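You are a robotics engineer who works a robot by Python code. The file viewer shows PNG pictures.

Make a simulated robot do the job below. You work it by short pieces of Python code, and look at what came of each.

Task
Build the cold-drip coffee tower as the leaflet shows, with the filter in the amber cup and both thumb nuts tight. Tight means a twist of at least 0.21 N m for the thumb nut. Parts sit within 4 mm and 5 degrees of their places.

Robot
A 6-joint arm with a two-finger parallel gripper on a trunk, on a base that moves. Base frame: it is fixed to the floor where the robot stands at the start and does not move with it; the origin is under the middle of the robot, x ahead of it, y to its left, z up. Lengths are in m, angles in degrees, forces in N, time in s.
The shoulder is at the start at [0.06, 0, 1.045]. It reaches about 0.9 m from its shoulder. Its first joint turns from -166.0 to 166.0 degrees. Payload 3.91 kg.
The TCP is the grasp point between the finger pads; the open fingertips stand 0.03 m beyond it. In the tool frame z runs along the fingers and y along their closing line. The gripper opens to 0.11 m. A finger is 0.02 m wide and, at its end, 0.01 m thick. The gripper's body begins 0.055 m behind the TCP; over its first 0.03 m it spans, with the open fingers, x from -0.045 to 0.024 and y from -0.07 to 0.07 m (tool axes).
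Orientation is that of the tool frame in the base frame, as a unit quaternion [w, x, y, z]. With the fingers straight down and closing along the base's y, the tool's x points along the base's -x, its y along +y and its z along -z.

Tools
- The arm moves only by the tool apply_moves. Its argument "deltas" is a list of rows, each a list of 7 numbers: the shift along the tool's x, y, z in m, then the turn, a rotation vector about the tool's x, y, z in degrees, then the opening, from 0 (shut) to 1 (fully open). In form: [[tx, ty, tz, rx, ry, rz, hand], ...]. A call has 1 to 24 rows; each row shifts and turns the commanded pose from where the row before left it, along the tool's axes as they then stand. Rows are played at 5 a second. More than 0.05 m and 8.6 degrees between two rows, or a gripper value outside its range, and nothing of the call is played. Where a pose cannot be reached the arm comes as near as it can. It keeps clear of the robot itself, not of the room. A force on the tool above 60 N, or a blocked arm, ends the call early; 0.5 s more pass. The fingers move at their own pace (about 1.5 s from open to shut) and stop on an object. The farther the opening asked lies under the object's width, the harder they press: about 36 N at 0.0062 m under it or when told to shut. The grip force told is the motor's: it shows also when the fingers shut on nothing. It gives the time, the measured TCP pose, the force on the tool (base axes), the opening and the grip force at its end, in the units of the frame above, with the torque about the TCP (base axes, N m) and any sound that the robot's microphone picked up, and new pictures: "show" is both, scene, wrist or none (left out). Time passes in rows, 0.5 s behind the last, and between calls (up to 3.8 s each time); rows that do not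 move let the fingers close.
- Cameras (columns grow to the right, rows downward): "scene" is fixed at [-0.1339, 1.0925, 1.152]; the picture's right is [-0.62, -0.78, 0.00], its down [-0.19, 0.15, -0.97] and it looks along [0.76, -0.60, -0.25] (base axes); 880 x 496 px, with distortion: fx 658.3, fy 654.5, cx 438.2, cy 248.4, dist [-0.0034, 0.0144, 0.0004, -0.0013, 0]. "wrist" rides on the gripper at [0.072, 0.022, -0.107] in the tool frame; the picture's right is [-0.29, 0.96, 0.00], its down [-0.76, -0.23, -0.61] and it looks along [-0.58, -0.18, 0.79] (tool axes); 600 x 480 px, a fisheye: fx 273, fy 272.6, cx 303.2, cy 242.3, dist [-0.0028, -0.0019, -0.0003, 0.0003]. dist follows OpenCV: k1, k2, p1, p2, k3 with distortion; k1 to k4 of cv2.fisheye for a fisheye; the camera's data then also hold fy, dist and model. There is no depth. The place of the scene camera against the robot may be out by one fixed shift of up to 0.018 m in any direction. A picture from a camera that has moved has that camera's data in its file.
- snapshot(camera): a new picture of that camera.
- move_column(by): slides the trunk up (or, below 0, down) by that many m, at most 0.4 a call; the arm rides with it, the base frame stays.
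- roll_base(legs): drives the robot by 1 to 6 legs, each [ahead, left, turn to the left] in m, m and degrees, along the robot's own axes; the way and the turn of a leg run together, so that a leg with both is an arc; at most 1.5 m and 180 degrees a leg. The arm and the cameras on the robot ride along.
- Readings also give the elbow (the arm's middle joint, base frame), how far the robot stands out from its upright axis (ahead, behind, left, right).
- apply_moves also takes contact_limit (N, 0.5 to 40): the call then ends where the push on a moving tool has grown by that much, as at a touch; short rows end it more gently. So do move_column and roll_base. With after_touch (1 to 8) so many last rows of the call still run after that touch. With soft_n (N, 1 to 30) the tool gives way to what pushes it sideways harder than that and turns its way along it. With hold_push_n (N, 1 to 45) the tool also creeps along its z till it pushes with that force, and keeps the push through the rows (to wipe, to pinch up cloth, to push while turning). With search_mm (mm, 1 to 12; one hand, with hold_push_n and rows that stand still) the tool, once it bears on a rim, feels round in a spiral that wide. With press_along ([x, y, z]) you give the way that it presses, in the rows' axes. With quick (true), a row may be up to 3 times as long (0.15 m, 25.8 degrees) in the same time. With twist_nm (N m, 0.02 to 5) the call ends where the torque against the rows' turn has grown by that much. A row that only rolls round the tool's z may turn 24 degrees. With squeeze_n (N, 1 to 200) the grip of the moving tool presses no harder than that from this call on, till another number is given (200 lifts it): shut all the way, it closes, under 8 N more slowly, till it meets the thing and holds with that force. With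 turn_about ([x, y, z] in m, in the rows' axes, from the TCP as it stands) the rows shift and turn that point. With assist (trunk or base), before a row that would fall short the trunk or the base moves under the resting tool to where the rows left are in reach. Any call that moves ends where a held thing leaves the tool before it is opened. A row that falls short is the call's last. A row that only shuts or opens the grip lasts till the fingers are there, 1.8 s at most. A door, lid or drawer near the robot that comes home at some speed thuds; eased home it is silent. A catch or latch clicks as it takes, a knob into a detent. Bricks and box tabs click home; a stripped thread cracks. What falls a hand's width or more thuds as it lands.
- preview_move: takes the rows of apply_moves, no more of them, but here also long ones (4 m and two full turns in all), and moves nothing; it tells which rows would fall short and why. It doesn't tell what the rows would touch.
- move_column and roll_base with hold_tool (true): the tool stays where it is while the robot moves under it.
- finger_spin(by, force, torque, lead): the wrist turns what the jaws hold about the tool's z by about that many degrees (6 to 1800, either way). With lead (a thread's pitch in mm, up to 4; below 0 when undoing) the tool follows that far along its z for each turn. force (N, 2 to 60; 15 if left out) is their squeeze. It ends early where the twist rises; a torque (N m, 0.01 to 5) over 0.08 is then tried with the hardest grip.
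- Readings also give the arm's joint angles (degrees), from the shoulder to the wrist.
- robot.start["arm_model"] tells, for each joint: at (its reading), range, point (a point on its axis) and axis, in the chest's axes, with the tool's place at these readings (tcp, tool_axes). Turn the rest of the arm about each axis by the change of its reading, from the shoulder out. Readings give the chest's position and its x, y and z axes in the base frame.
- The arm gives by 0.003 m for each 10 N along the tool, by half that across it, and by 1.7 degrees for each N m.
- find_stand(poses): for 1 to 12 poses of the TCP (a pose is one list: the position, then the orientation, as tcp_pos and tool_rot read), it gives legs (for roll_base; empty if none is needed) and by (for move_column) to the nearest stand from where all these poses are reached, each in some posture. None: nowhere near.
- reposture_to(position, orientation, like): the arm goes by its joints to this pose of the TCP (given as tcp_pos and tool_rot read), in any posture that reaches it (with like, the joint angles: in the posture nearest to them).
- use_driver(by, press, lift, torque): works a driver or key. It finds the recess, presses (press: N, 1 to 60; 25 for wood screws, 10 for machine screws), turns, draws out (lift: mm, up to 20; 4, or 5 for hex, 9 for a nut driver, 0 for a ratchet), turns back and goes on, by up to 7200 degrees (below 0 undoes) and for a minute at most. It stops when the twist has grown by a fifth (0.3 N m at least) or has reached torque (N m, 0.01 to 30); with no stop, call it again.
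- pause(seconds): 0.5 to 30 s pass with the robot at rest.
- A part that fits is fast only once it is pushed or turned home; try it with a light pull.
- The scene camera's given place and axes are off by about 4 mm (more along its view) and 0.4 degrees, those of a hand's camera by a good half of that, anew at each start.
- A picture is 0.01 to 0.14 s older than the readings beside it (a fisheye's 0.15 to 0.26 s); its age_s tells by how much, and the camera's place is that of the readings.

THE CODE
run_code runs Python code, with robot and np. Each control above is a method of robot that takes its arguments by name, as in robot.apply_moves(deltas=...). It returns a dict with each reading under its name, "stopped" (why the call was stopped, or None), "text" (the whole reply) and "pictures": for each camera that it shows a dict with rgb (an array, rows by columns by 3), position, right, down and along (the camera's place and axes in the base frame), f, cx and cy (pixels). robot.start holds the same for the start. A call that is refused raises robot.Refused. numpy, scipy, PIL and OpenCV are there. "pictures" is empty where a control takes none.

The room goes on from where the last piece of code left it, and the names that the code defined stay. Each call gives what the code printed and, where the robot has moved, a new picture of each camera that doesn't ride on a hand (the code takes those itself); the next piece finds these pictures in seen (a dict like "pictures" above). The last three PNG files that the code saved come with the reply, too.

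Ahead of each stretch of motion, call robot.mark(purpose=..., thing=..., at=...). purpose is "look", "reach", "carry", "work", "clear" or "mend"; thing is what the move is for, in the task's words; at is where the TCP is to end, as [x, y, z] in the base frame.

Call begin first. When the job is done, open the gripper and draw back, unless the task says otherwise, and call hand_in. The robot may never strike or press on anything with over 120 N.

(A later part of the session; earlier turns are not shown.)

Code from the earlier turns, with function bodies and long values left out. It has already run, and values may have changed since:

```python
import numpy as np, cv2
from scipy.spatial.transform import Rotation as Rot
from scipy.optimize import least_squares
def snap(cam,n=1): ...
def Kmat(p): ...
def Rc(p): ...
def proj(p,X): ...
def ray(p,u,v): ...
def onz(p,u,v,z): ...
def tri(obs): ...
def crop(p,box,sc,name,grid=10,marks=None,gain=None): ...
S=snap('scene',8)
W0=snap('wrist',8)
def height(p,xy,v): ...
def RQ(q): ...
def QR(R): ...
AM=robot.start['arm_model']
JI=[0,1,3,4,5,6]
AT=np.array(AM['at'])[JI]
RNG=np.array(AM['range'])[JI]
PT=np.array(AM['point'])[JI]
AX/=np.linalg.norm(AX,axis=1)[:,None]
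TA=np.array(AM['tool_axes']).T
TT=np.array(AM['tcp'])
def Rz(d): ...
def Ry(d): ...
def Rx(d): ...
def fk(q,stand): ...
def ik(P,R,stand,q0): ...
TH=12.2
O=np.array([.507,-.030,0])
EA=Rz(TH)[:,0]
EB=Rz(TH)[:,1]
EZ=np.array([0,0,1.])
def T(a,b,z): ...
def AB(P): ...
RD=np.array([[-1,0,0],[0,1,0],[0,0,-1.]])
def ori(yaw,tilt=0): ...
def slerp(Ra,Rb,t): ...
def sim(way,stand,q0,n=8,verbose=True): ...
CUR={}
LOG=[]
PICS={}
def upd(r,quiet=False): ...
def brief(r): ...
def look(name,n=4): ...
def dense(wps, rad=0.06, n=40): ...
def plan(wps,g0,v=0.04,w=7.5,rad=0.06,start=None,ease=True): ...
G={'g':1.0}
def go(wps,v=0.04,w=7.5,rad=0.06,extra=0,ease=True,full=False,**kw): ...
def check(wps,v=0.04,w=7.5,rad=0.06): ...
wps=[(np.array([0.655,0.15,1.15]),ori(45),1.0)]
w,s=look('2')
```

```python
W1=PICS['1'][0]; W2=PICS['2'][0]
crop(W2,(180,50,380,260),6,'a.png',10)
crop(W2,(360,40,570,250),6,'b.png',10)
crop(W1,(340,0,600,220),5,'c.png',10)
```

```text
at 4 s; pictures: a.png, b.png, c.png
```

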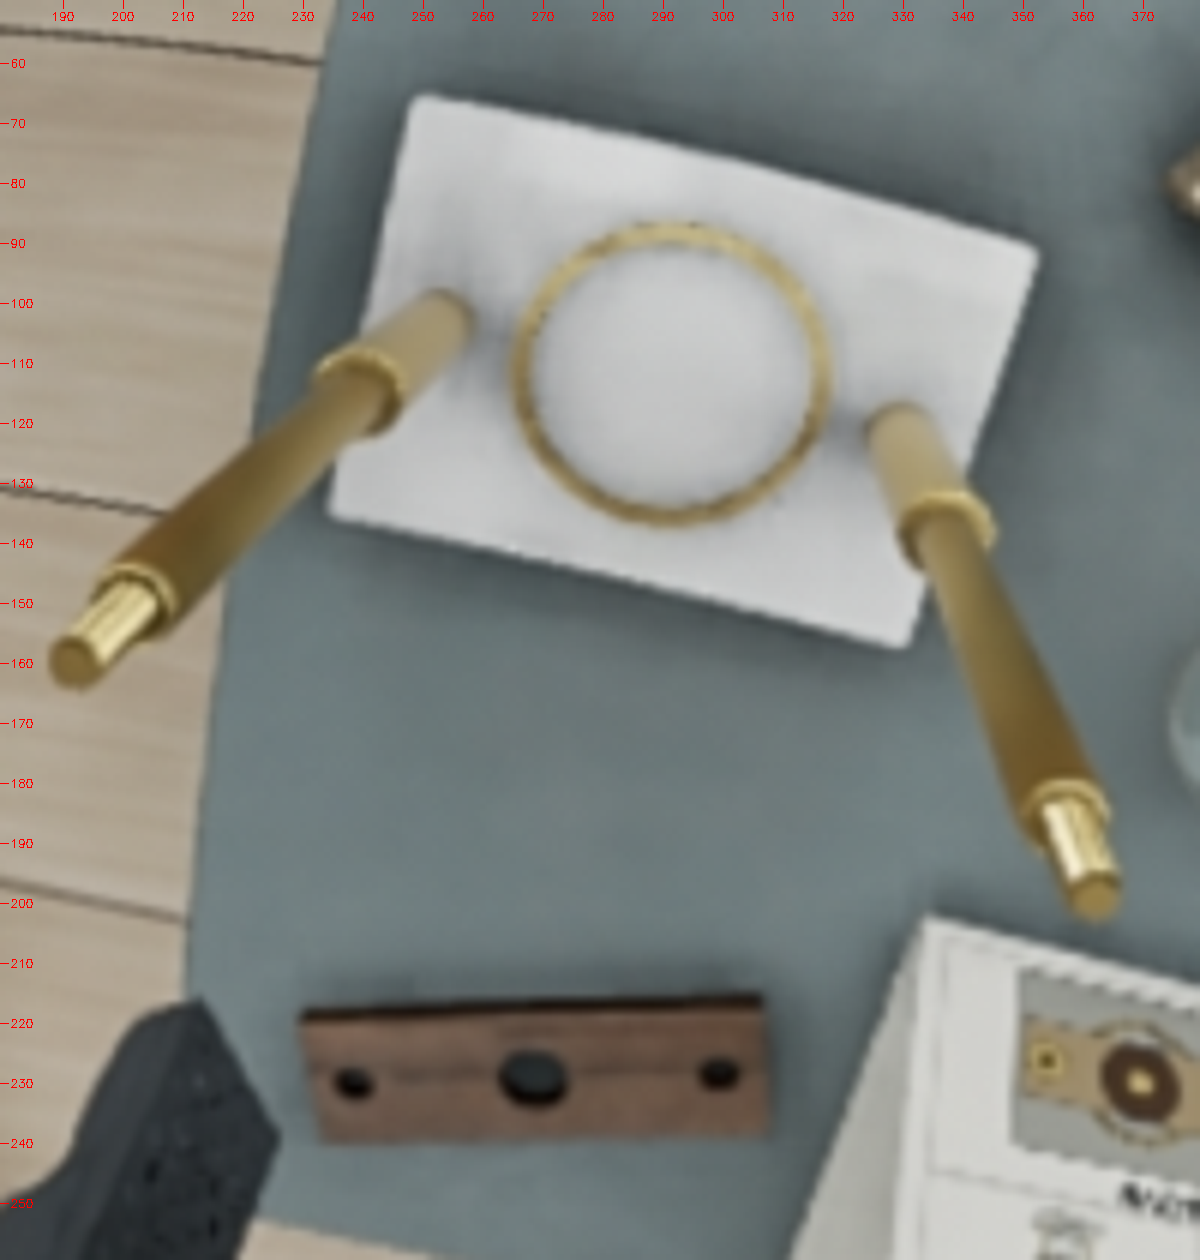

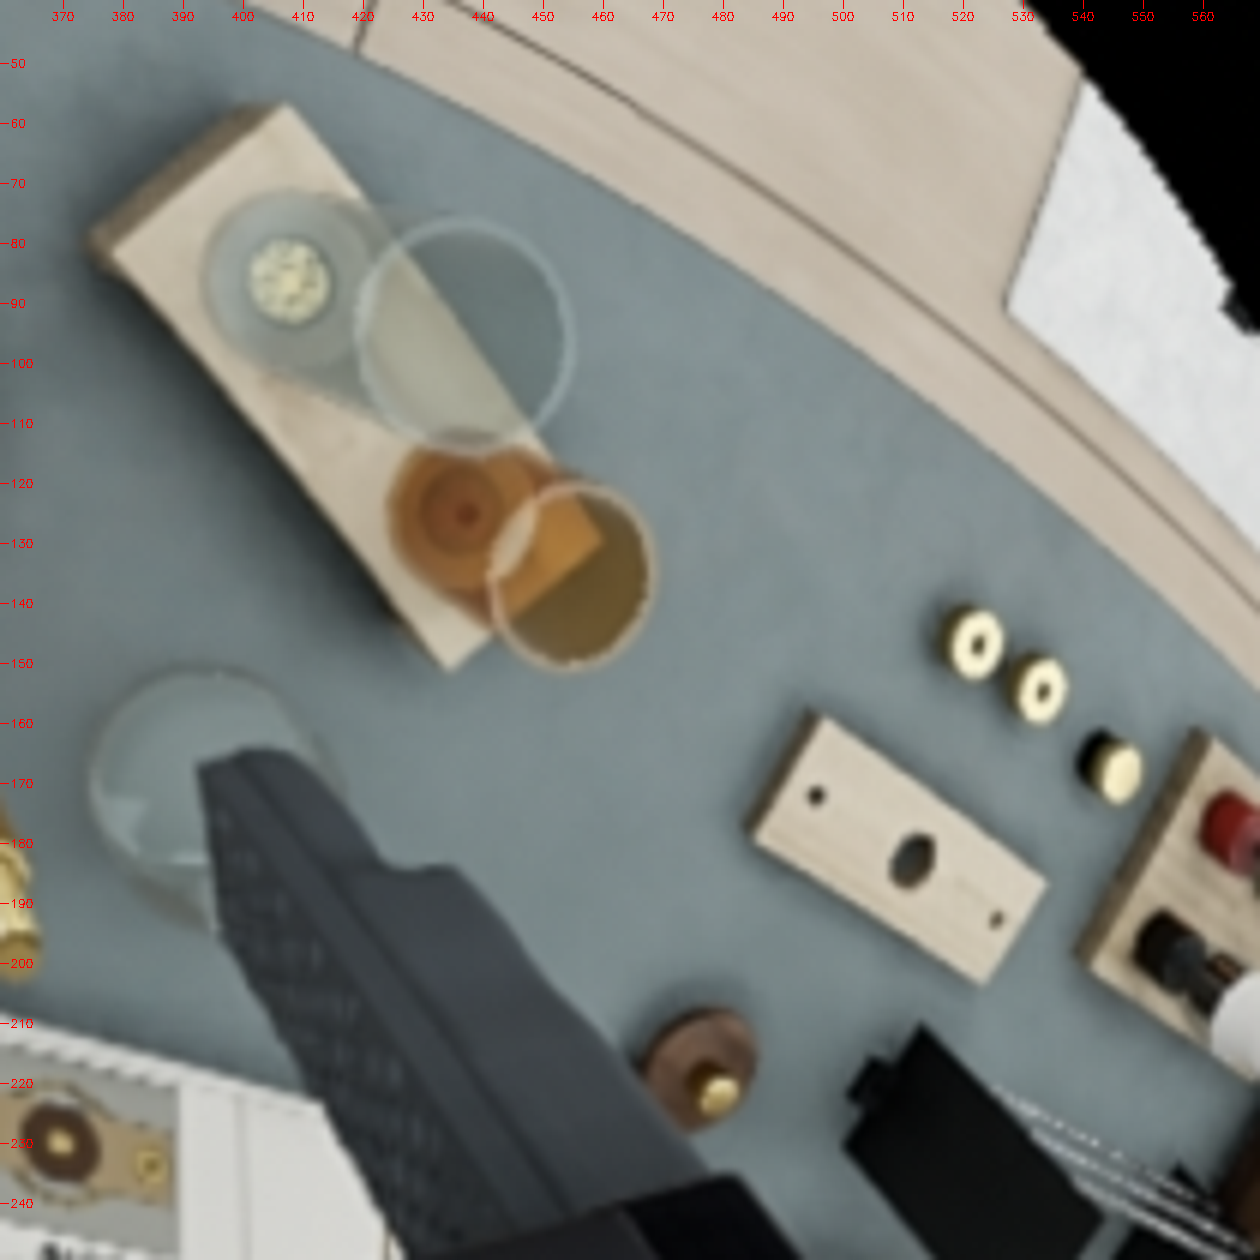

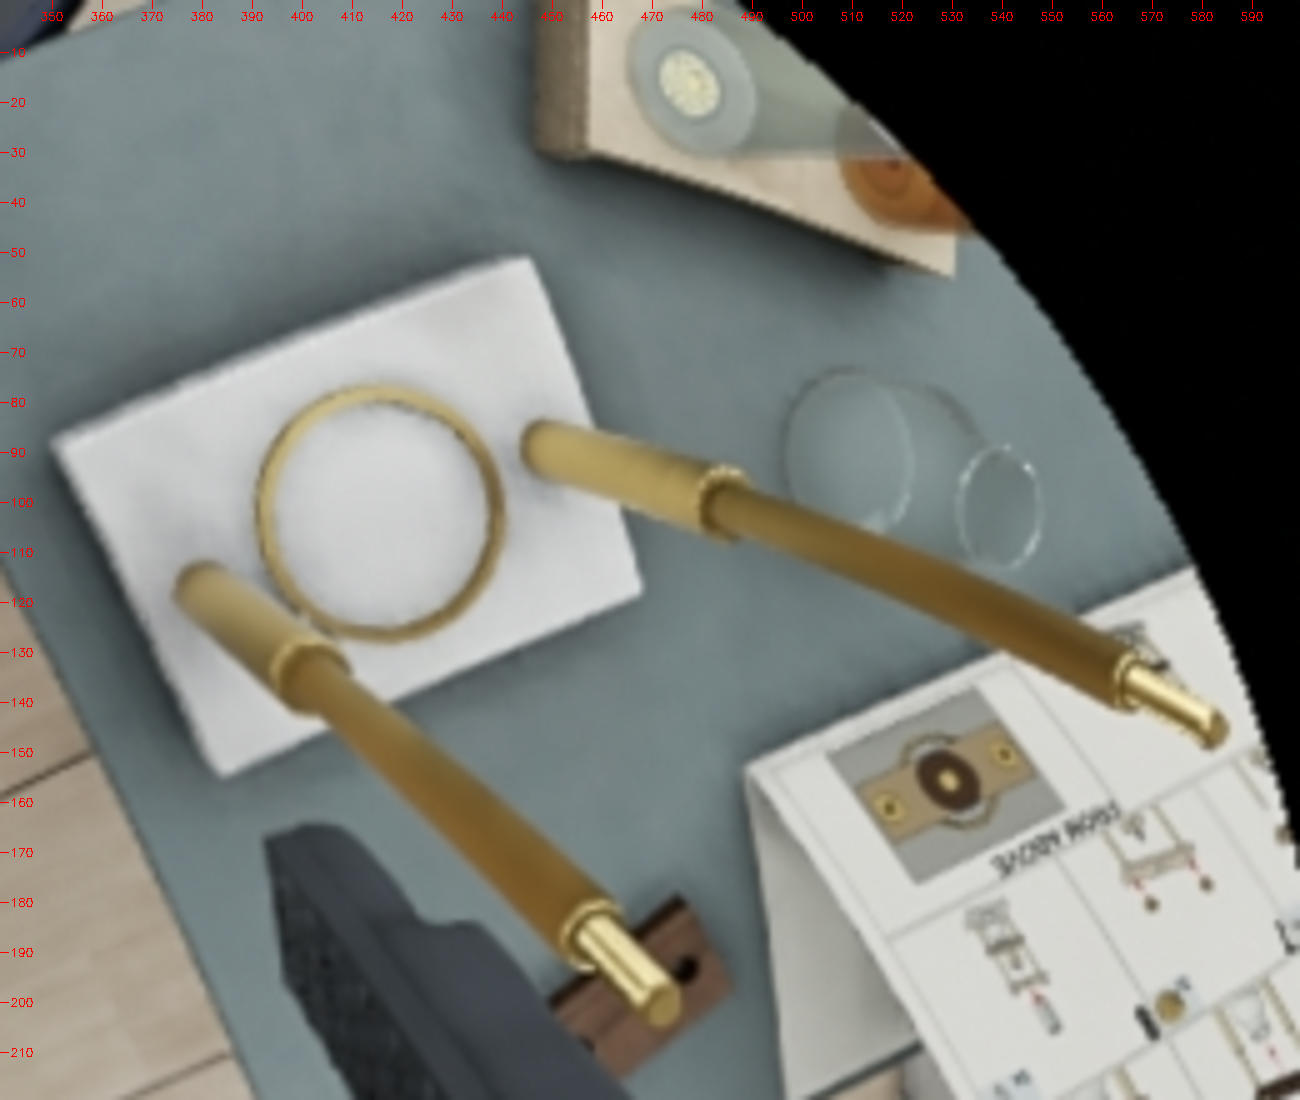

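```python
OBS={}
def ob(view,d):
    for k,v in d.items(): OBS.setdefault(k,{})[view]=v
ob('S',{'tc':(694,289),'bNR':(626,266.5),'bNL':(585,287.5),'cL':(561,220.3),'cR':(595,209.5),'sL':(565.3,135.7),'tL':(566,122),'tR':(600.7,119),'sR':(599.7,131.7),'glass':(590,228.7),'amber':(539,260.7),'carafe':(488,254.7),'lid':(361.3,327.3),'lR':(435.3,357),'lC':(400.3,372.7),'l1':(429.5,348.2),'l2':(458.5,359),'l3':(366,402.3),'l4':(335.7,388.5),'n1':(469.2,382.7),'n2':(445.4,396.5),'stNR':(618.5,301),'stNL':(526.5,314.7),'stFL':(505,300.7),'dC':(463.7,256.9),'dR':(474,249.6)})
ob('0',{'tc':(324.3,130),'bNR':(373.2,184),'bNL':(456.8,147.3),'bFR':(394.7,234.5),'cL':(483,207.5),'cR':(413,241),'sL':(535,271),'tL':(543.5,283),'glass':(530.5,132.5),'carafe':(532.5,188.5),'lid':(583.7,154.3),'lR':(574,108.5),'stNR':(475.5,91),'stFR':(470.2,128.6)})
ob('1',{'bNR':(349.9,88.1),'bNL':(445.5,50.5),'bFL':(468.3,117.9),'bFR':(383.9,155.3),'ring':(415.5,102.1),'tR':(471.7,200.5),'tL':(582.3,145.7),'sR':(458.1,186.3),'sL':(565.9,135.9),'cR':(401.7,134.7),'cL':(484.3,99.9),'carafe':(539.5,101.1),'stFR':(457.1,29.1),'stFL':(530.3,54.9),'dL':(476.7,193.1)})
ob('2',{'bNR':(248.2,65.2),'bNL':(352.8,91.2),'bFL':(330.7,157.7),'bFR':(233.8,135.5),'ring':(291.5,112),'tR':(191.8,160),'tL':(362.2,199.2),'sR':(201.8,149.8),'sL':(357,186.2),'cR':(239.3,114.8),'cL':(337.5,138.3),'dR':(238.3,230),'dC':(268.3,229.2),'dL':(299.3,228.5),'stNR':(407.3,56.3),'stFR':(377.8,81.8),'stFL':(434.3,151.3),'stNL':(460.2,129.7),'glass':(437.2,95.3),'amber':(454.8,135.5),'n1':(522.5,146.8),'n2':(533.3,154.7),'lR':(495.5,172),'lC':(511.5,182.8),'l2':(496.5,158.2),'l1':(485,179),'l4':(523.5,203.8),'l3':(534.2,186.7),'lid':(479,221.8)})
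FS=[('0',(-.01,.065,.03),(721.5,112.4)),('0',(-.01,-.055,.03),(756.7,110.9)),('0',(.01,.055,.03),(735.3,113)),('1',(-.01,.065,.03),(634.5,108.8)),('1',(-.01,-.055,.03),(670.3,107.5)),('1',(.01,-.065,.03),(681.3,107.5)),('1',(.01,.055,.03),(644.8,109)),('2',(-.01,-.055,.03),(577,94)),('2',(.01,.065,.03),(595.2,94.5))]
FW=[((.01,.055,.03),(392.6,167.1)),((-.01,.055,.03),(396.2,195.2)),((.01,-.055,.03),(213.2,215.7)),((-.01,-.055,.03),(226.3,239))]
for n,(w,s) in PICS.items(): print(n,(w['R'].T@(w['position']-w['P'])).round(4),(Rc(w)@w['R']).round(4).tolist())
print([ (proj(W0,W0['P']+W0['R']@np.array(a))[0]-b).round(1) for a,b in FW])
def adj(p,c):  # c: shift (cam axes, m), turn (rad)
    q=dict(p); R=Rc(p); q['position']=p['position']+R.T@c[:3]; R2=(R.T@Rot.from_rotvec(c[3:6]).as_matrix()).T
    q['right'],q['down'],q['along']=R2; return q
CAL={'s':np.zeros(6),'w':np.zeros(6),'v':{}}; PTS={}
def BA(verbose=True,sp=0.0007,sr=0.1):
    names=[k for k in OBS if len(OBS[k])>1]; views=sorted({v for k in names for v in OBS[k] if v!='S'})
    X0=[PTS[k] if k in PTS else tri([(S if v=='S' else PICS[v][0],*uv) for v,uv in OBS[k].items()])[0] for k in names]
    x0=np.r_[CAL['s'],CAL['w'],np.zeros(6*len(views)),0,np.ravel(X0)]; nv=len(views)
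    def f(x,rep=False):
        cams={'S':adj(S,x[:6])}
        for i,v in enumerate(views): cams[v]=adj(PICS[v][0],x[6:12]+x[12+6*i:18+6*i])
        dz=x[12+6*nv]; X=x[13+6*nv:].reshape(-1,3); r=[]
        for v,c in cams.items():
            idx=[i for i,k in enumerate(names) if v in OBS[k]]
            e=proj(c,X[idx])-np.array([OBS[names[i]][v] for i in idx]); r.append(e.ravel()/.35)
            if rep: print(v,'rms',np.sqrt((e**2).mean()).round(2),[(names[i],ee.round(1).tolist()) for i,ee in zip(idx,e) if abs(ee).max()>.8])
        e=np.array([proj(cams['S'],PICS[v][0]['P']+PICS[v][0]['R']@(np.array(a)+[0,0,dz]))[0]-b for v,a,b in FS]); r.append(e.ravel()/.8)
        if rep: print('FS',e.round(1).tolist())
        c=adj(W0,x[6:12]); e=np.array([proj(c,W0['P']+W0['R']@(np.array(a)+[0,0,dz]))[0]-b for a,b in FW]); r.append(e.ravel()/1.)
        if rep: print('FW',e.round(1).tolist(),'dz',dz)
        r+=[x[:3]/.012,x[3:6]/np.radians(.4),x[6:9]/.002,x[9:12]/np.radians(.25),(x[12:12+6*nv].reshape(-1,6)/np.r_[[sp]*3,[np.radians(sr)]*3]).ravel(),[dz/.002]]
        return np.concatenate(r)
    s=least_squares(f,x0,loss='soft_l1',f_scale=2,x_scale=1e-3); x=s.x
    CAL['s']=x[:6]; CAL['w']=x[6:12]; CAL['v']={v:x[12+6*i:18+6*i] for i,v in enumerate(views)}
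    for k,X in zip(names,x[13+6*nv:].reshape(-1,3)): PTS[k]=X
    if verbose:
        f(x,True); u=np.r_[[1000]*3,[57.3]*3]; print('scene',(x[:6]*u).round(2),'wrist',(x[6:12]*u).round(2),{v:(c*u).round(2).tolist() for v,c in CAL['v'].items()})
        print({k:PTS[k].round(4).tolist() for k in names})
BA()
def CW(n): return adj(PICS[n][0],CAL['w']+CAL['v'].get(n,0))
def CS(n=None): return adj(PICS[n][1] if n else S,CAL['s'])
```

```text
0 [ 0.0717  0.0225 -0.1074] [[-0.2929, 0.9561, -0.0003], [-0.7593, -0.2328, -0.6076], [-0.5809, -0.1778, 0.7943]]
1 [ 0.0717  0.0228 -0.1075] [[-0.2916, 0.9565, -0.0024], [-0.7597, -0.2332, -0.607], [-0.5811, -0.1752, 0.7948]]
2 [ 0.0728  0.0221 -0.1071] [[-0.2895, 0.9572, 0.0009], [-0.7602, -0.2294, -0.6078], [-0.5816, -0.1766, 0.794]]
[array([ 0.4, -5.6]), array([ 1.2, -2.7]), array([-2.4, -4. ]), array([-1.4, -2. ])]
S rms 0.17 []
0 rms 0.25 []
1 rms 0.25 [('bNR', [1.1, 0.2])]
2 rms 0.15 []
FS [[-0.4, 0.0], [-0.5, -0.2], [0.2, -0.3], [-1.0, -0.0], [-0.4, -0.2], [0.4, 0.1], [1.0, 0.1], [-0.3, -0.5], [-0.5, 0.3]]
FW [[-0.7, -1.8], [0.2, 0.5], [-0.7, -0.7], [0.2, 0.7]] dz 0.0003275147979500808
scene [-5.36  5.02 16.17 -0.09 -0.03 -0.28] wrist [-0.06 -2.06 -2.44 -0.09 -0.07  0.15] {'0': [0.05, -0.13, -0.27, -0.04, 0.02, -0.0], '1': [0.63, 0.78, 0.99, -0.04, -0.03, 0.04], '2': [0.19, -0.03, -0.55, 0.03, 0.05, 0.0]}
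{'tc': [0.5119, -0.0273, 0.7596], 'bNR': [0.6246, 0.0317, 0.7883], 'bNL': [0.5858, 0.2047, 0.7897], 'cL': [0.6524, 0.1988, 0.8978], 'cR': [0.6822, 0.0673, 0.8984], 'sL': [0.6527, 0.1984, 1.0495], 'tL': [0.6529, 0.1986, 1.0722], 'tR': [0.6821, 0.0674, 1.0722], 'sR': [0.6821, 0.0675, 1.0486], 'glass': [0.5258, 0.2754, 0.9158], 'amber': [0.5506, 0.3615, 0.8723], 'carafe': [0.6717, 0.3566, 0.8549], 'lid': [0.6543, 0.6191, 0.7915], 'lR': [0.5375, 0.5741, 0.7739], 'lC': [0.5266, 0.6399, 0.7733], 'l1': [0.5675, 0.5611, 0.7733], 'l2': [0.5136, 0.5522, 0.7731], 'l3': [0.4844, 0.7186, 0.7739], 'l4': [0.5386, 0.7283, 0.7733], 'n1': [0.4446, 0.5931, 0.7769], 'n2': [0.434, 0.6394, 0.7768], 'stNR': [0.4823, 0.2473, 0.8014], 'stNL': [0.5274, 0.4094, 0.8014], 'stFL': [0.5935, 0.3907, 0.8019], 'dC': [0.9172, 0.2011, 0.7729], 'dR': [0.9502, 0.1426, 0.7729], 'bFR': [0.7499, 0.0602, 0.79], 'stFR': [0.5496, 0.2288, 0.8025], 'bFL': [0.7102, 0.2333, 0.7901], 'ring': [0.6681, 0.1331, 0.7887], 'dL': [0.8801, 0.258, 0.7802]}
at 4 s; pictures: none, as the robot has not moved
```

```python
wps=[(np.array([0.668,0.345,1.15]),ori(55),.85),(np.array([0.6717,0.3566,0.94]),ori(60),.68)]
check(wps,rad=.09)
go(wps,rad=.09)
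w,s=look('3'); c=CW('3')
def circ(C,r,n=36,R=np.eye(3)): t=np.linspace(0,2*np.pi,n,endpoint=False); return np.array(C)+np.c_[r*np.cos(t),r*np.sin(t),0*t]@R.T
m=np.r_[proj(c,circ(PTS['carafe'],.023)),proj(c,circ([*PTS['carafe'][:2],.76],.039))]
crop(w,(0,0,600,480),2,'a.png',50); crop(w,(220,90,400,270),6,'b.png',10,marks=m); crop(s,(420,0,640,330),4,'c.png',20)
```

```text
rows 12 err 0.0 qmin [-39.  22.  50.   0.  68. -25.] qmax [-20.  51.  69.   0.  93. -17.] step [4. 4. 5. 0. 5. 2.]
every row is in reach
t 7.6 stop: None P [0.6723, 0.3583, 0.9417] q [0.0, -0.5, 0.866, -0.001] F [0.7, -0.9, -0.2] T [-0.04, 0.01, 0.01] w 0.0745 g 0.0 j [-39.5, 50.2, 0.0, 61.9, -0.1, 67.9, -20.4]
["joints allow a turn about the tool's z of: [190.0, -150.0]"]
at 8 s; pictures: scene, a.png, b.png, c.png
```

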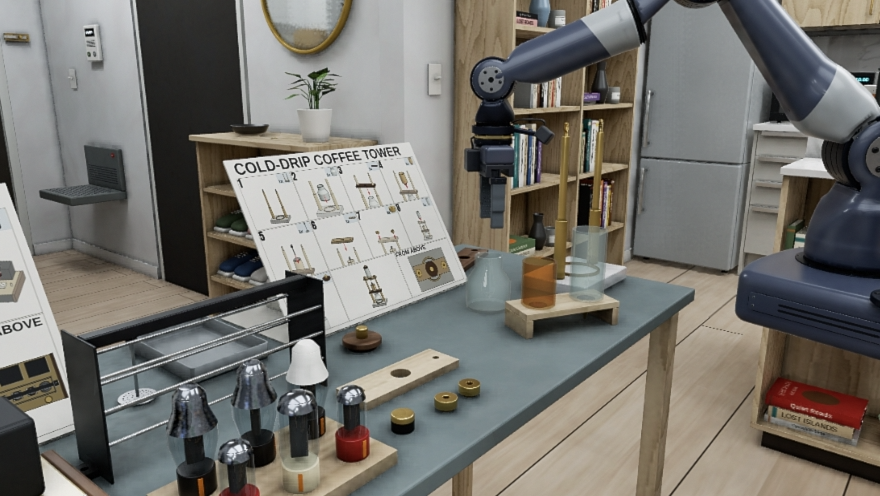

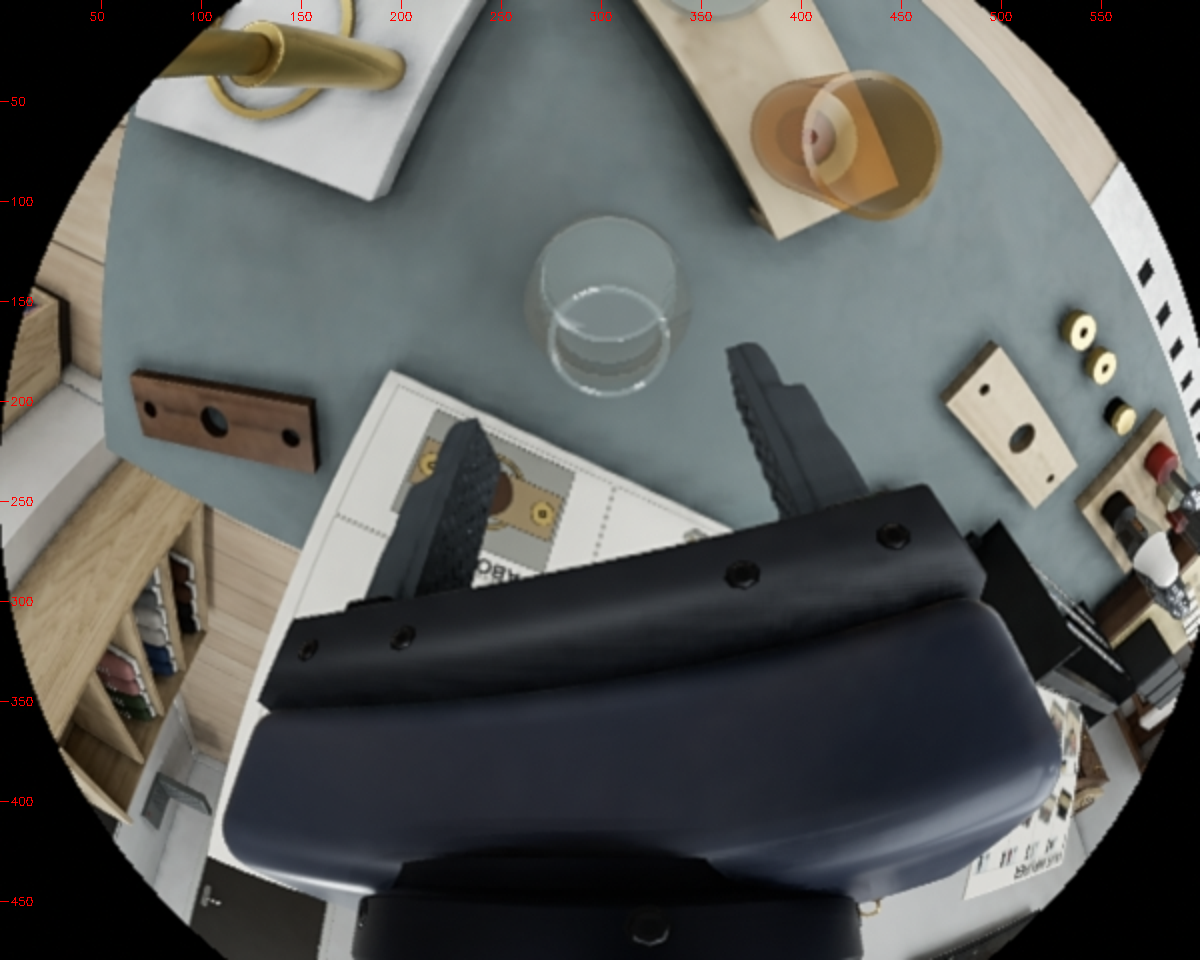

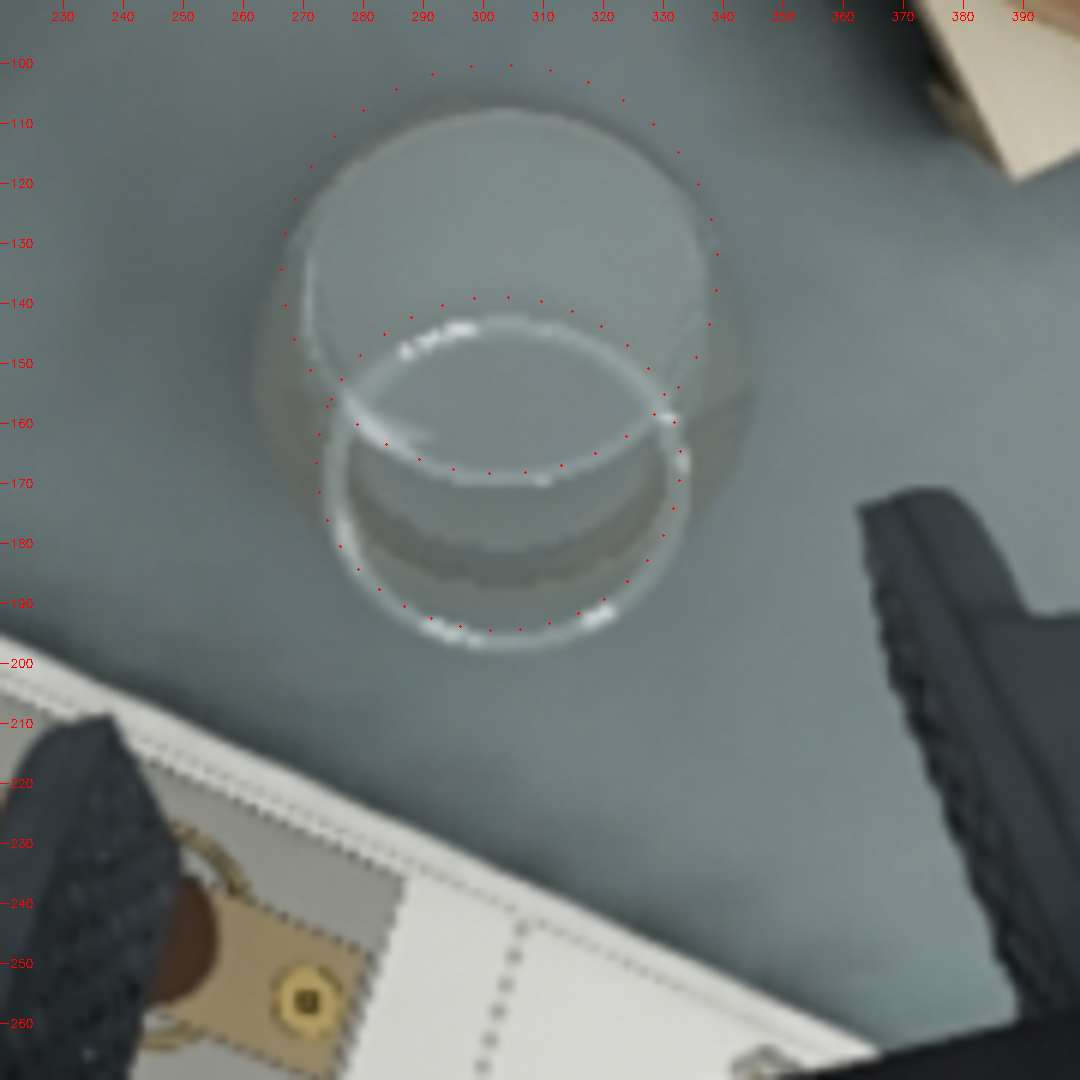

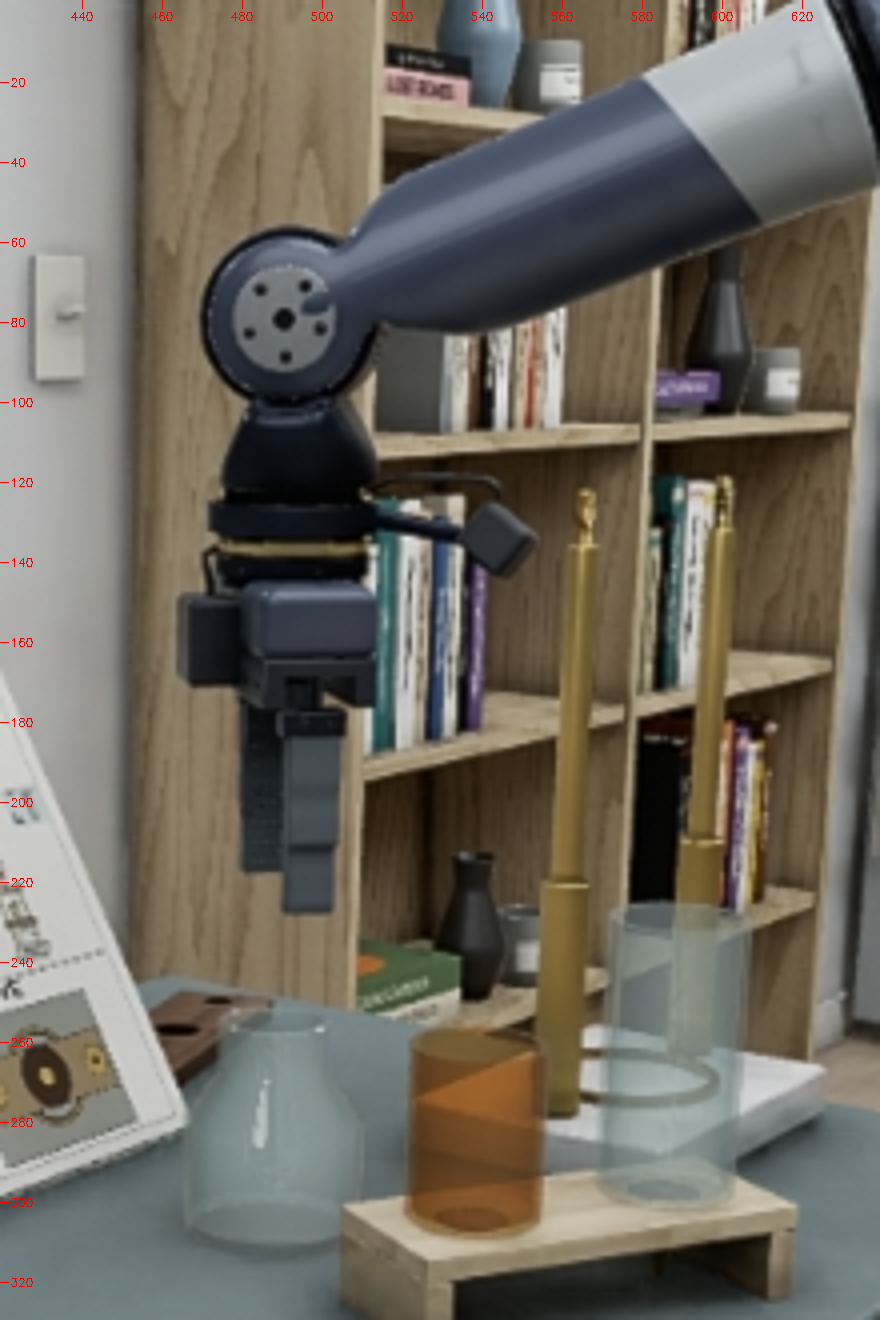

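```python
old=PICS['3'][0]
w,s=look('3'); print(old['position'],w['position'],np.abs(old['rgb'].astype(int)-w['rgb']).mean())
c=CW('3'); m=proj(c,list(PTS.values()))
crop(w,(50,0,250,250),5,'a.png',10,marks=m); crop(w,(360,20,580,270),5,'b.png',10,marks=m); crop(s,(460,180,520,240),12,'c.png',10,gain=(0,200))
```

```text
[0.6164 0.306  1.0481] [0.6164 0.306  1.0481] 0.90615625
at 8 s; pictures: a.png, b.png, c.png
```

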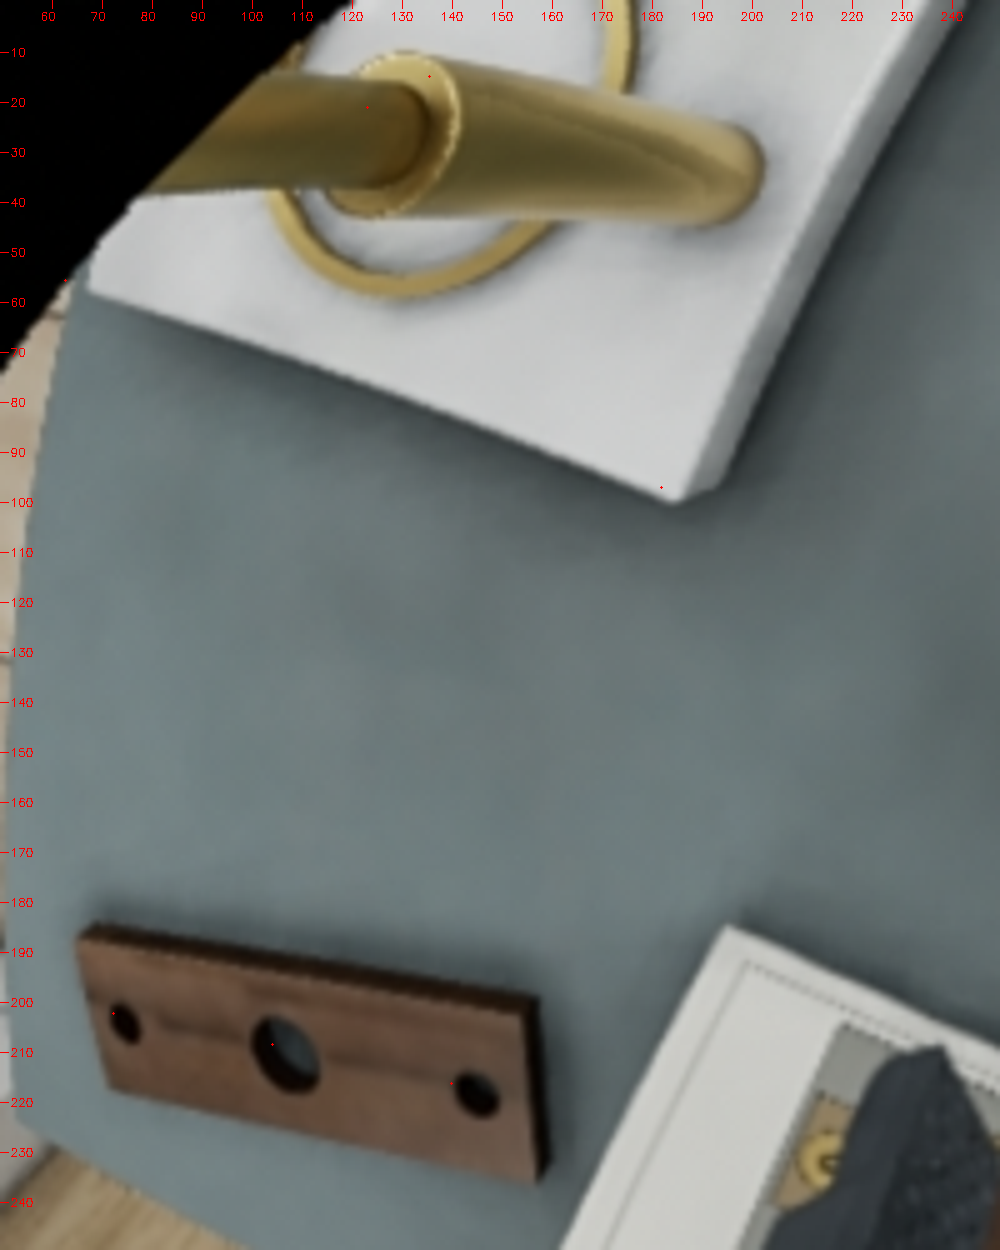

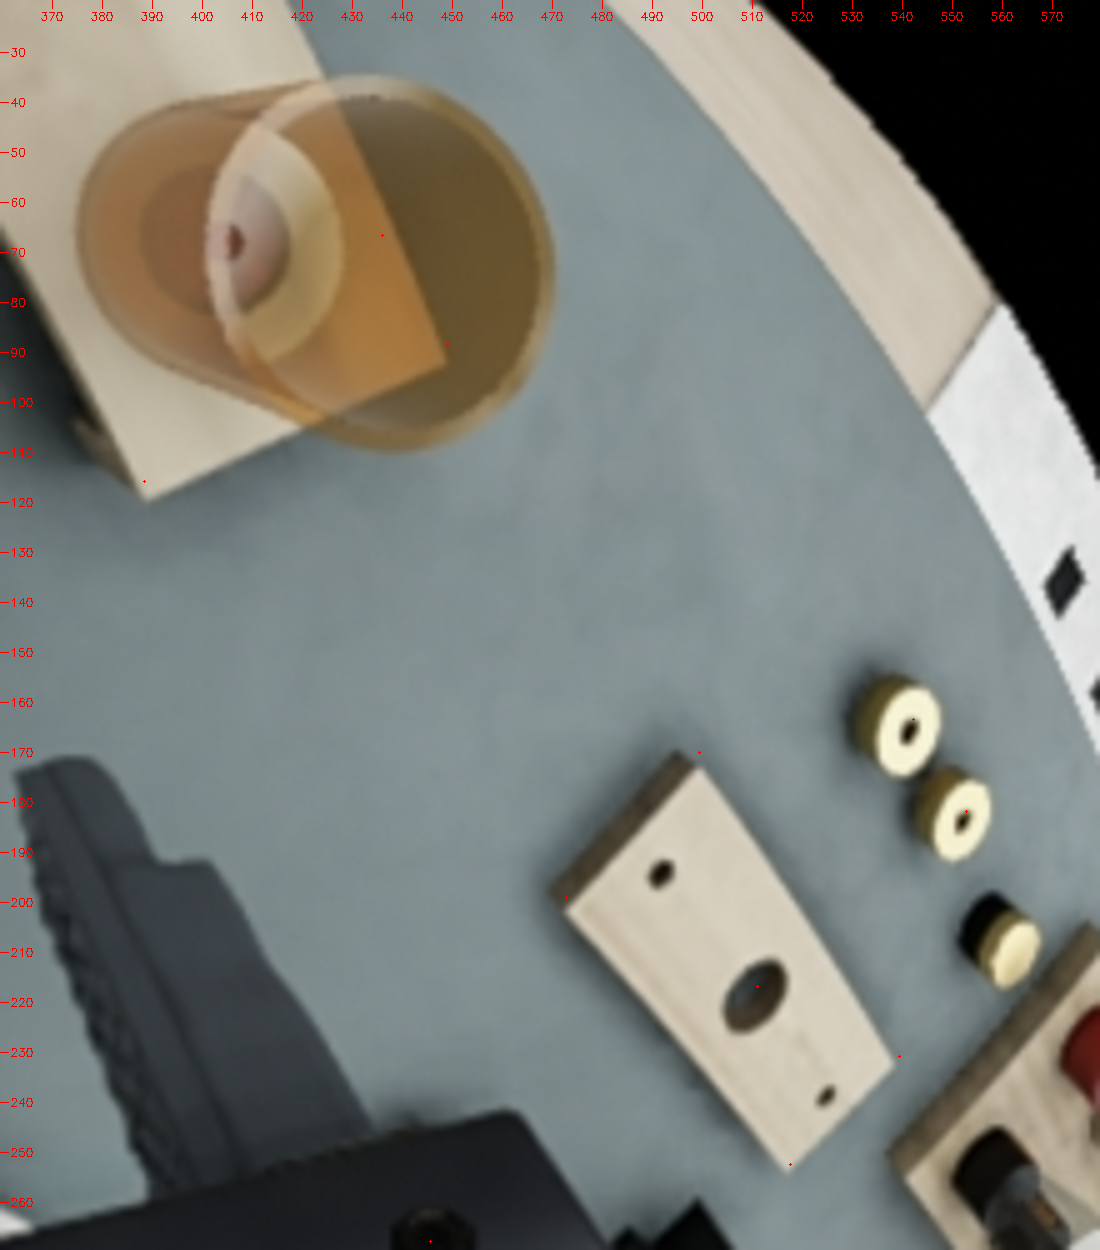

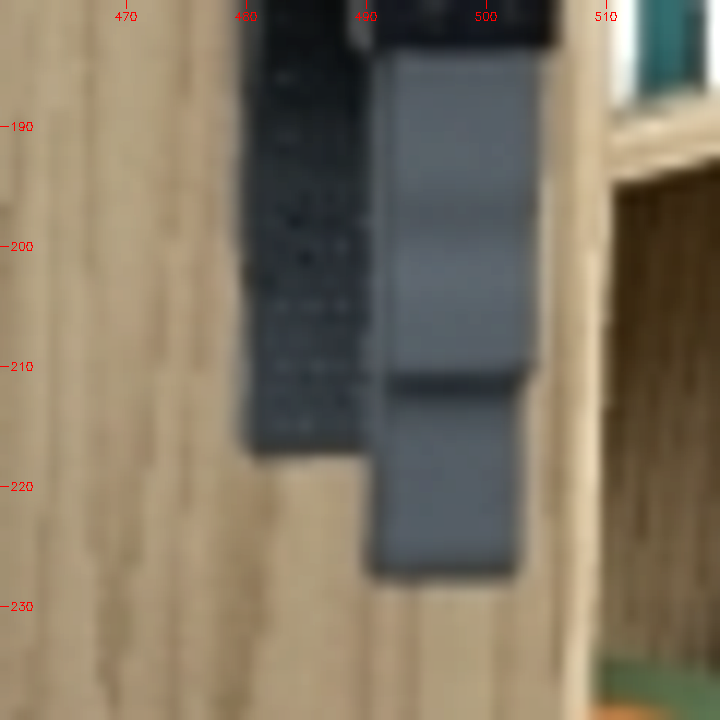

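```python
def px(box0,sc,X,Y): return (box0[0]+X/sc-.5,box0[1]+Y/sc-.5)
A=lambda X,Y:px((50,0),5,X,Y); B=lambda X,Y:px((360,20),5,X,Y)
ob('3',{'bFL':A(674,506),'bFR':A(85,290),'cL':A(392,135),'dR':A(125,1023),'dC':A(286,1054),'dL':A(478,1095),'stFL':B(147,503),'stNL':B(447,362),'amber':B(381,263),'n1':B(909,731),'n2':B(962,821),'lR':B(661,874),'lC':B(756,996),'lL':B(826,1096),'l2':B(699,765),'l1':B(565,911),'l4':B(789,1172),'l3':B(896,1065),'carafe':px((220,90),6,506,484)})
ob('2',{'lL':(525.5,192.7)})
FS+=[('3',(-.01,-.0372,.03),px((460,180),12,243,458)),('3',(.01,.0472,.03),px((460,180),12,520,581)),('3',(-.01,.0372,.03),px((460,180),12,365,579))]
BA(sp=.001,sr=.15)
```

```text
S rms 0.21 []
0 rms 0.24 []
1 rms 0.27 [('bNR', [1.1, 0.3])]
2 rms 0.16 []
3 rms 0.12 []
FS [[-0.6, -0.2], [-1.0, -0.5], [-0.0, -0.5], [-0.6, -0.0], [-0.3, -0.3], [0.4, -0.0], [1.3, 0.0], [0.5, -0.3], [0.3, 0.5], [-0.2, -0.1], [-0.5, -0.0], [-1.0, -0.8]]
FW [[-1.1, -1.8], [-0.1, 0.3], [-0.1, -0.8], [0.6, 0.5]] dz 0.000623706712817644
scene [-9.83  6.73  7.61 -0.08 -0.01 -0.15] wrist [-0.05 -1.9  -2.96 -0.04 -0.11  0.21] {'0': [0.1, -0.36, -0.48, -0.04, 0.03, 0.03], '1': [1.09, 1.2, 1.49, -0.08, -0.06, 0.09], '2': [0.28, 0.78, -0.22, -0.13, 0.13, 0.03], '3': [-0.17, 0.55, -1.54, 0.08, -0.07, -0.03]}
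{'tc': [0.5121, -0.0268, 0.7565], 'bNR': [0.6257, 0.0325, 0.7856], 'bNL': [0.5869, 0.2066, 0.7872], 'cL': [0.654, 0.2006, 0.8959], 'cR': [0.6836, 0.068, 0.8967], 'sL': [0.654, 0.1998, 1.049], 'tL': [0.6542, 0.1999, 1.0719], 'tR': [0.6833, 0.0679, 1.0719], 'sR': [0.6833, 0.068, 1.0481], 'glass': [0.5264, 0.2777, 0.9144], 'amber': [0.5515, 0.3646, 0.8706], 'carafe': [0.6733, 0.3586, 0.8532], 'lid': [0.6563, 0.6241, 0.7897], 'lR': [0.5388, 0.5788, 0.7716], 'lC': [0.5273, 0.6455, 0.7715], 'l1': [0.5688, 0.5662, 0.7714], 'l2': [0.514, 0.5573, 0.7712], 'l3': [0.4853, 0.7247, 0.772], 'l4': [0.5396, 0.7345, 0.7715], 'n1': [0.4449, 0.5982, 0.7747], 'n2': [0.4344, 0.6448, 0.7746], 'stNR': [0.4826, 0.2497, 0.799], 'stNL': [0.5281, 0.4128, 0.7993], 'stFL': [0.595, 0.3943, 0.7997], 'dC': [0.9206, 0.203, 0.7708], 'dR': [0.9539, 0.1439, 0.7711], 'bFR': [0.7519, 0.061, 0.7863], 'stFR': [0.5504, 0.231, 0.8], 'bFL': [0.7125, 0.2353, 0.7878], 'ring': [0.6697, 0.1346, 0.7856], 'dL': [0.8872, 0.2628, 0.7718], 'lL': [0.5155, 0.7144, 0.7699]}
at 8 s; pictures: none, as the robot has not moved
```

```python
def CW0(n): return adj(PICS[n][0],CAL['w'])
def loc(n,X):
    a=CW(n); b=CW0(n); return b['position']+Rc(b).T@(Rc(a)@(np.array(X)-a['position']))
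C=loc('3',PTS['carafe']); print(C, loc('2',PTS['ring']),loc('2',PTS['tL']),loc('2',PTS['tR']))
tgt=np.array([C[0],C[1],C[2]+0.012])
go([(tgt,ori(60),.68)],v=.03)
r=upd(robot.apply_moves(deltas=[[0,0,0,0,0,0,0]],squeeze_n=16),True); brief(r); G['g']=0
w,s=look('4'); crop(w,(150,80,450,330),4,'a.png',20); crop(s,(440,200,540,330),8,'b.png',10)
```

```text
[0.67354244 0.35949656 0.85173403] [0.66896813 0.13271838 0.78480582] [0.65378477 0.19883146 1.07095659] [0.68276585 0.06677455 1.07131428]
t 9.1 stop: None P [0.6723, 0.3581, 0.8632] q [0.0, -0.5, 0.866, -0.002] F [1.1, -0.6, 1.5] T [-0.07, -0.09, 0.02] w 0.0745 g 0.9 j [-39.5, 57.2, 0.0, 63.6, -0.2, 59.0, -20.3]
["joints allow a turn about the tool's z of: [190.0, -150.0]"]
t 11.1 stop: None P [0.6738, 0.3601, 0.863] q [0.002, -0.5, 0.866, -0.001] F [0.5, -0.3, 0.2] T [-0.03, -0.01, 0.02] w 0.0473 g 12.5 j [-39.6, 57.2, 0.0, 63.8, -0.1, 58.7, -20.3]
at 11 s; pictures: scene, a.png, b.png
```

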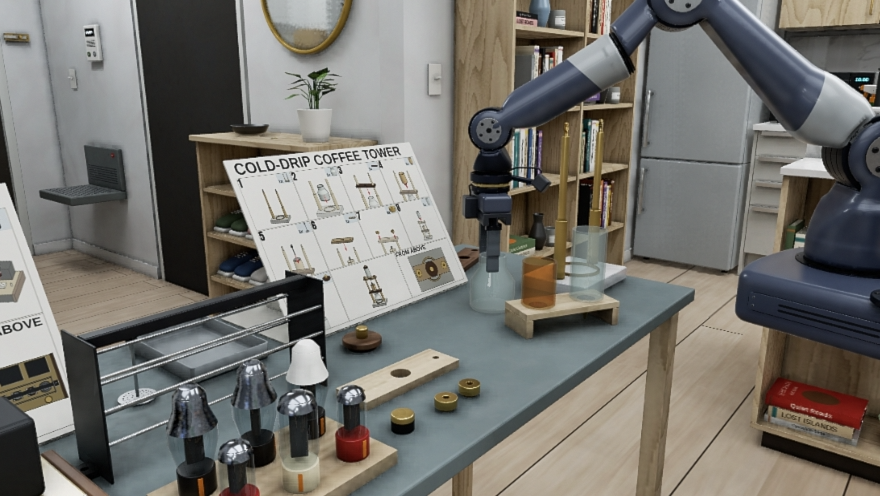

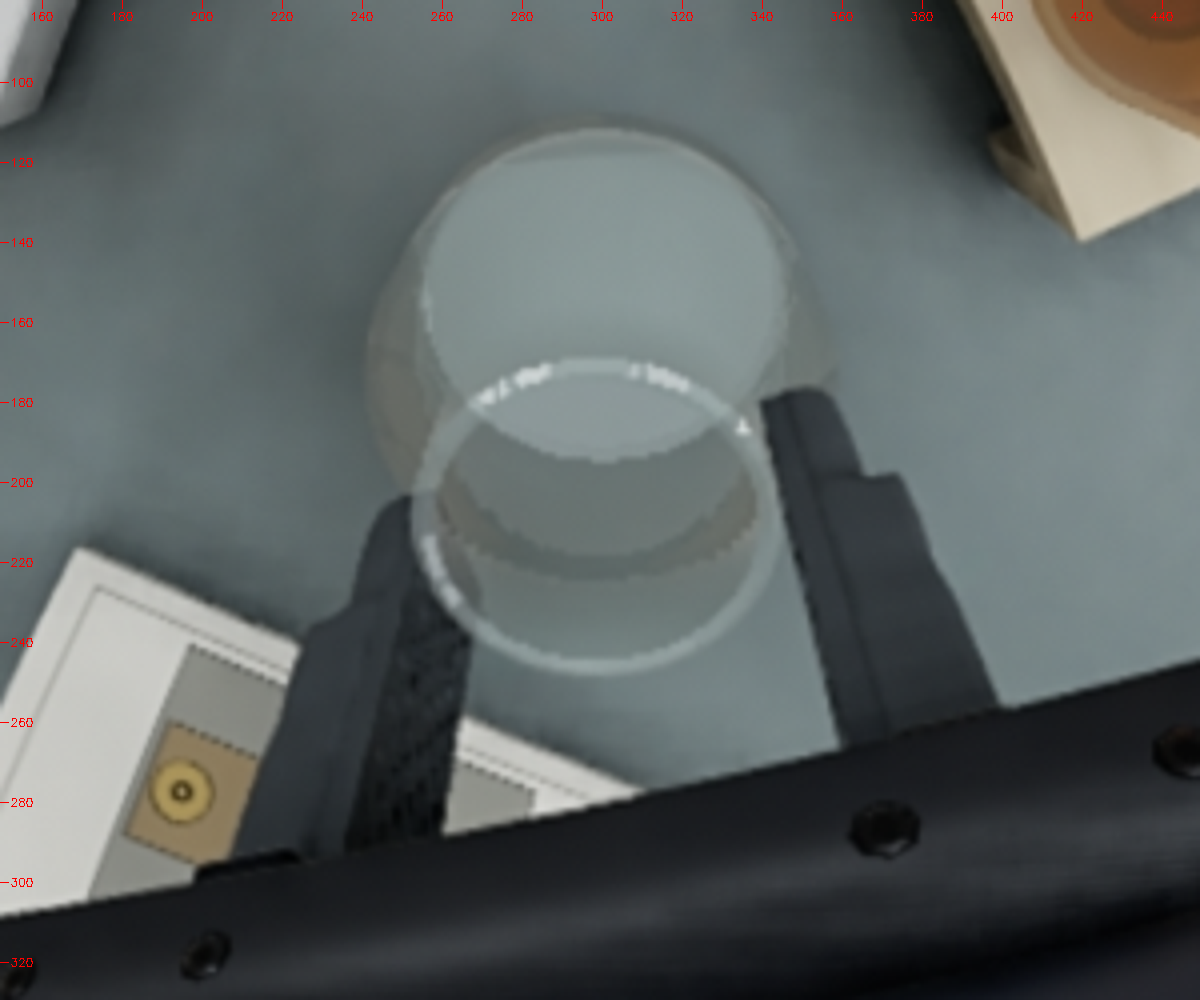

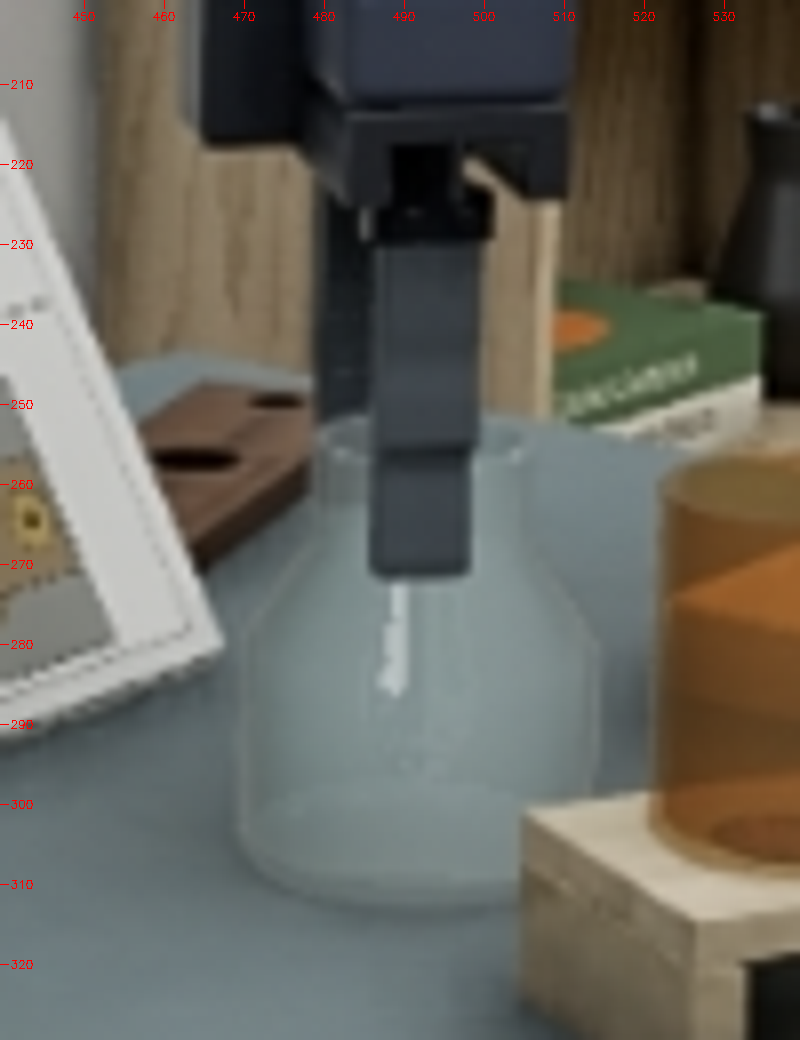

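```python
def toolcam(n):
    c=CW0(n); p=dict(c); R=c['R']; p['position']=R.T@(c['position']-c['P']); p['right'],p['down'],p['along']=Rc(c)@R; return p
def fitcirc(c,uv,z):
    X=np.array([onz(c,u,v,z) for u,v in uv])[:,:2]; A=np.c_[2*X,np.ones(len(X))]; s=np.linalg.lstsq(A,(X**2).sum(1),rcond=None)[0]; r=np.sqrt(s[2]+s[0]**2+s[1]**2)
    return s[:2].round(4),round(r,4),(np.linalg.norm(X-s[:2],axis=1)-r).std().round(5)
tc=toolcam('4'); A=lambda X,Y:px((150,80),4,X,Y)
rim=[A(411,512),A(597,357),A(781,515),A(597,676),A(465,400),A(730,402),A(465,625),A(728,625)]
bot=[A(420,290),A(602,127),A(788,290),A(602,462),A(475,172),A(735,172)]
for z in(.008,.011,.014): print(z,fitcirc(tc,rim,z))
for z in(.100,.103,.106): print(z,fitcirc(tc,bot,z))
c=CW('3'); A=lambda X,Y:px((220,90),6,X,Y)
print(fitcirc(c,[A(323,490),A(505,314),A(690,490),A(505,652)],.8532),fitcirc(c,[A(304,295),A(505,107),A(710,295),A(505,487)],.761))
print(robot.pause(seconds=.5)['text'])
```

```text
0.008 (array([ 0.0084, -0.0002]), np.float64(0.0233), np.float64(0.00023))
0.011 (array([ 0.0067, -0.0008]), np.float64(0.0239), np.float64(0.00024))
0.014 (array([ 0.005 , -0.0014]), np.float64(0.0245), np.float64(0.00024))
0.1 (array([ 0.0061, -0.0004]), np.float64(0.0367), np.float64(0.00037))
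0.103 (array([ 0.0051, -0.0007]), np.float64(0.0372), np.float64(0.00038))
0.106 (array([ 0.0041, -0.0011]), np.float64(0.0378), np.float64(0.00038))
(array([0.6737, 0.3591]), np.float64(0.0239), np.float64(0.0001)) (array([0.6743, 0.3598]), np.float64(0.0366), np.float64(2e-05))
time_s: 11.6
tcp_pos: [0.6738, 0.36, 0.863]
tool_rot: [0.002, -0.499, 0.867, -0.001]
force: [0.1, -0.7, 0.4]
mean force: [0.19, -0.17, -0.37]
ft_torque: [-0.03, 0.04, 0.01]
gripper_width: 0.0473
grasp_force: 13.0
joint angles: [-39.6, 57.1, 0.0, 63.9, -0.1, 58.6, -20.3]
elbow: [0.4594, 0.1844, 1.2689]
trunk travel left (down, up): [-0.485, 0.105]
robot x, y, heading: [0.1778, -0.0006, -0.2]
stands out: [0.555, 0.296, 0.416, 0.296]
chest position: [0.1792, 0.0007, 1.0464]
chest axes: [[1.0, 0.0, -0.0008], [0.0, 1.0, -0.0014], [0.0008, 0.0014, 1.0]]
at 12 s; pictures: scene
```

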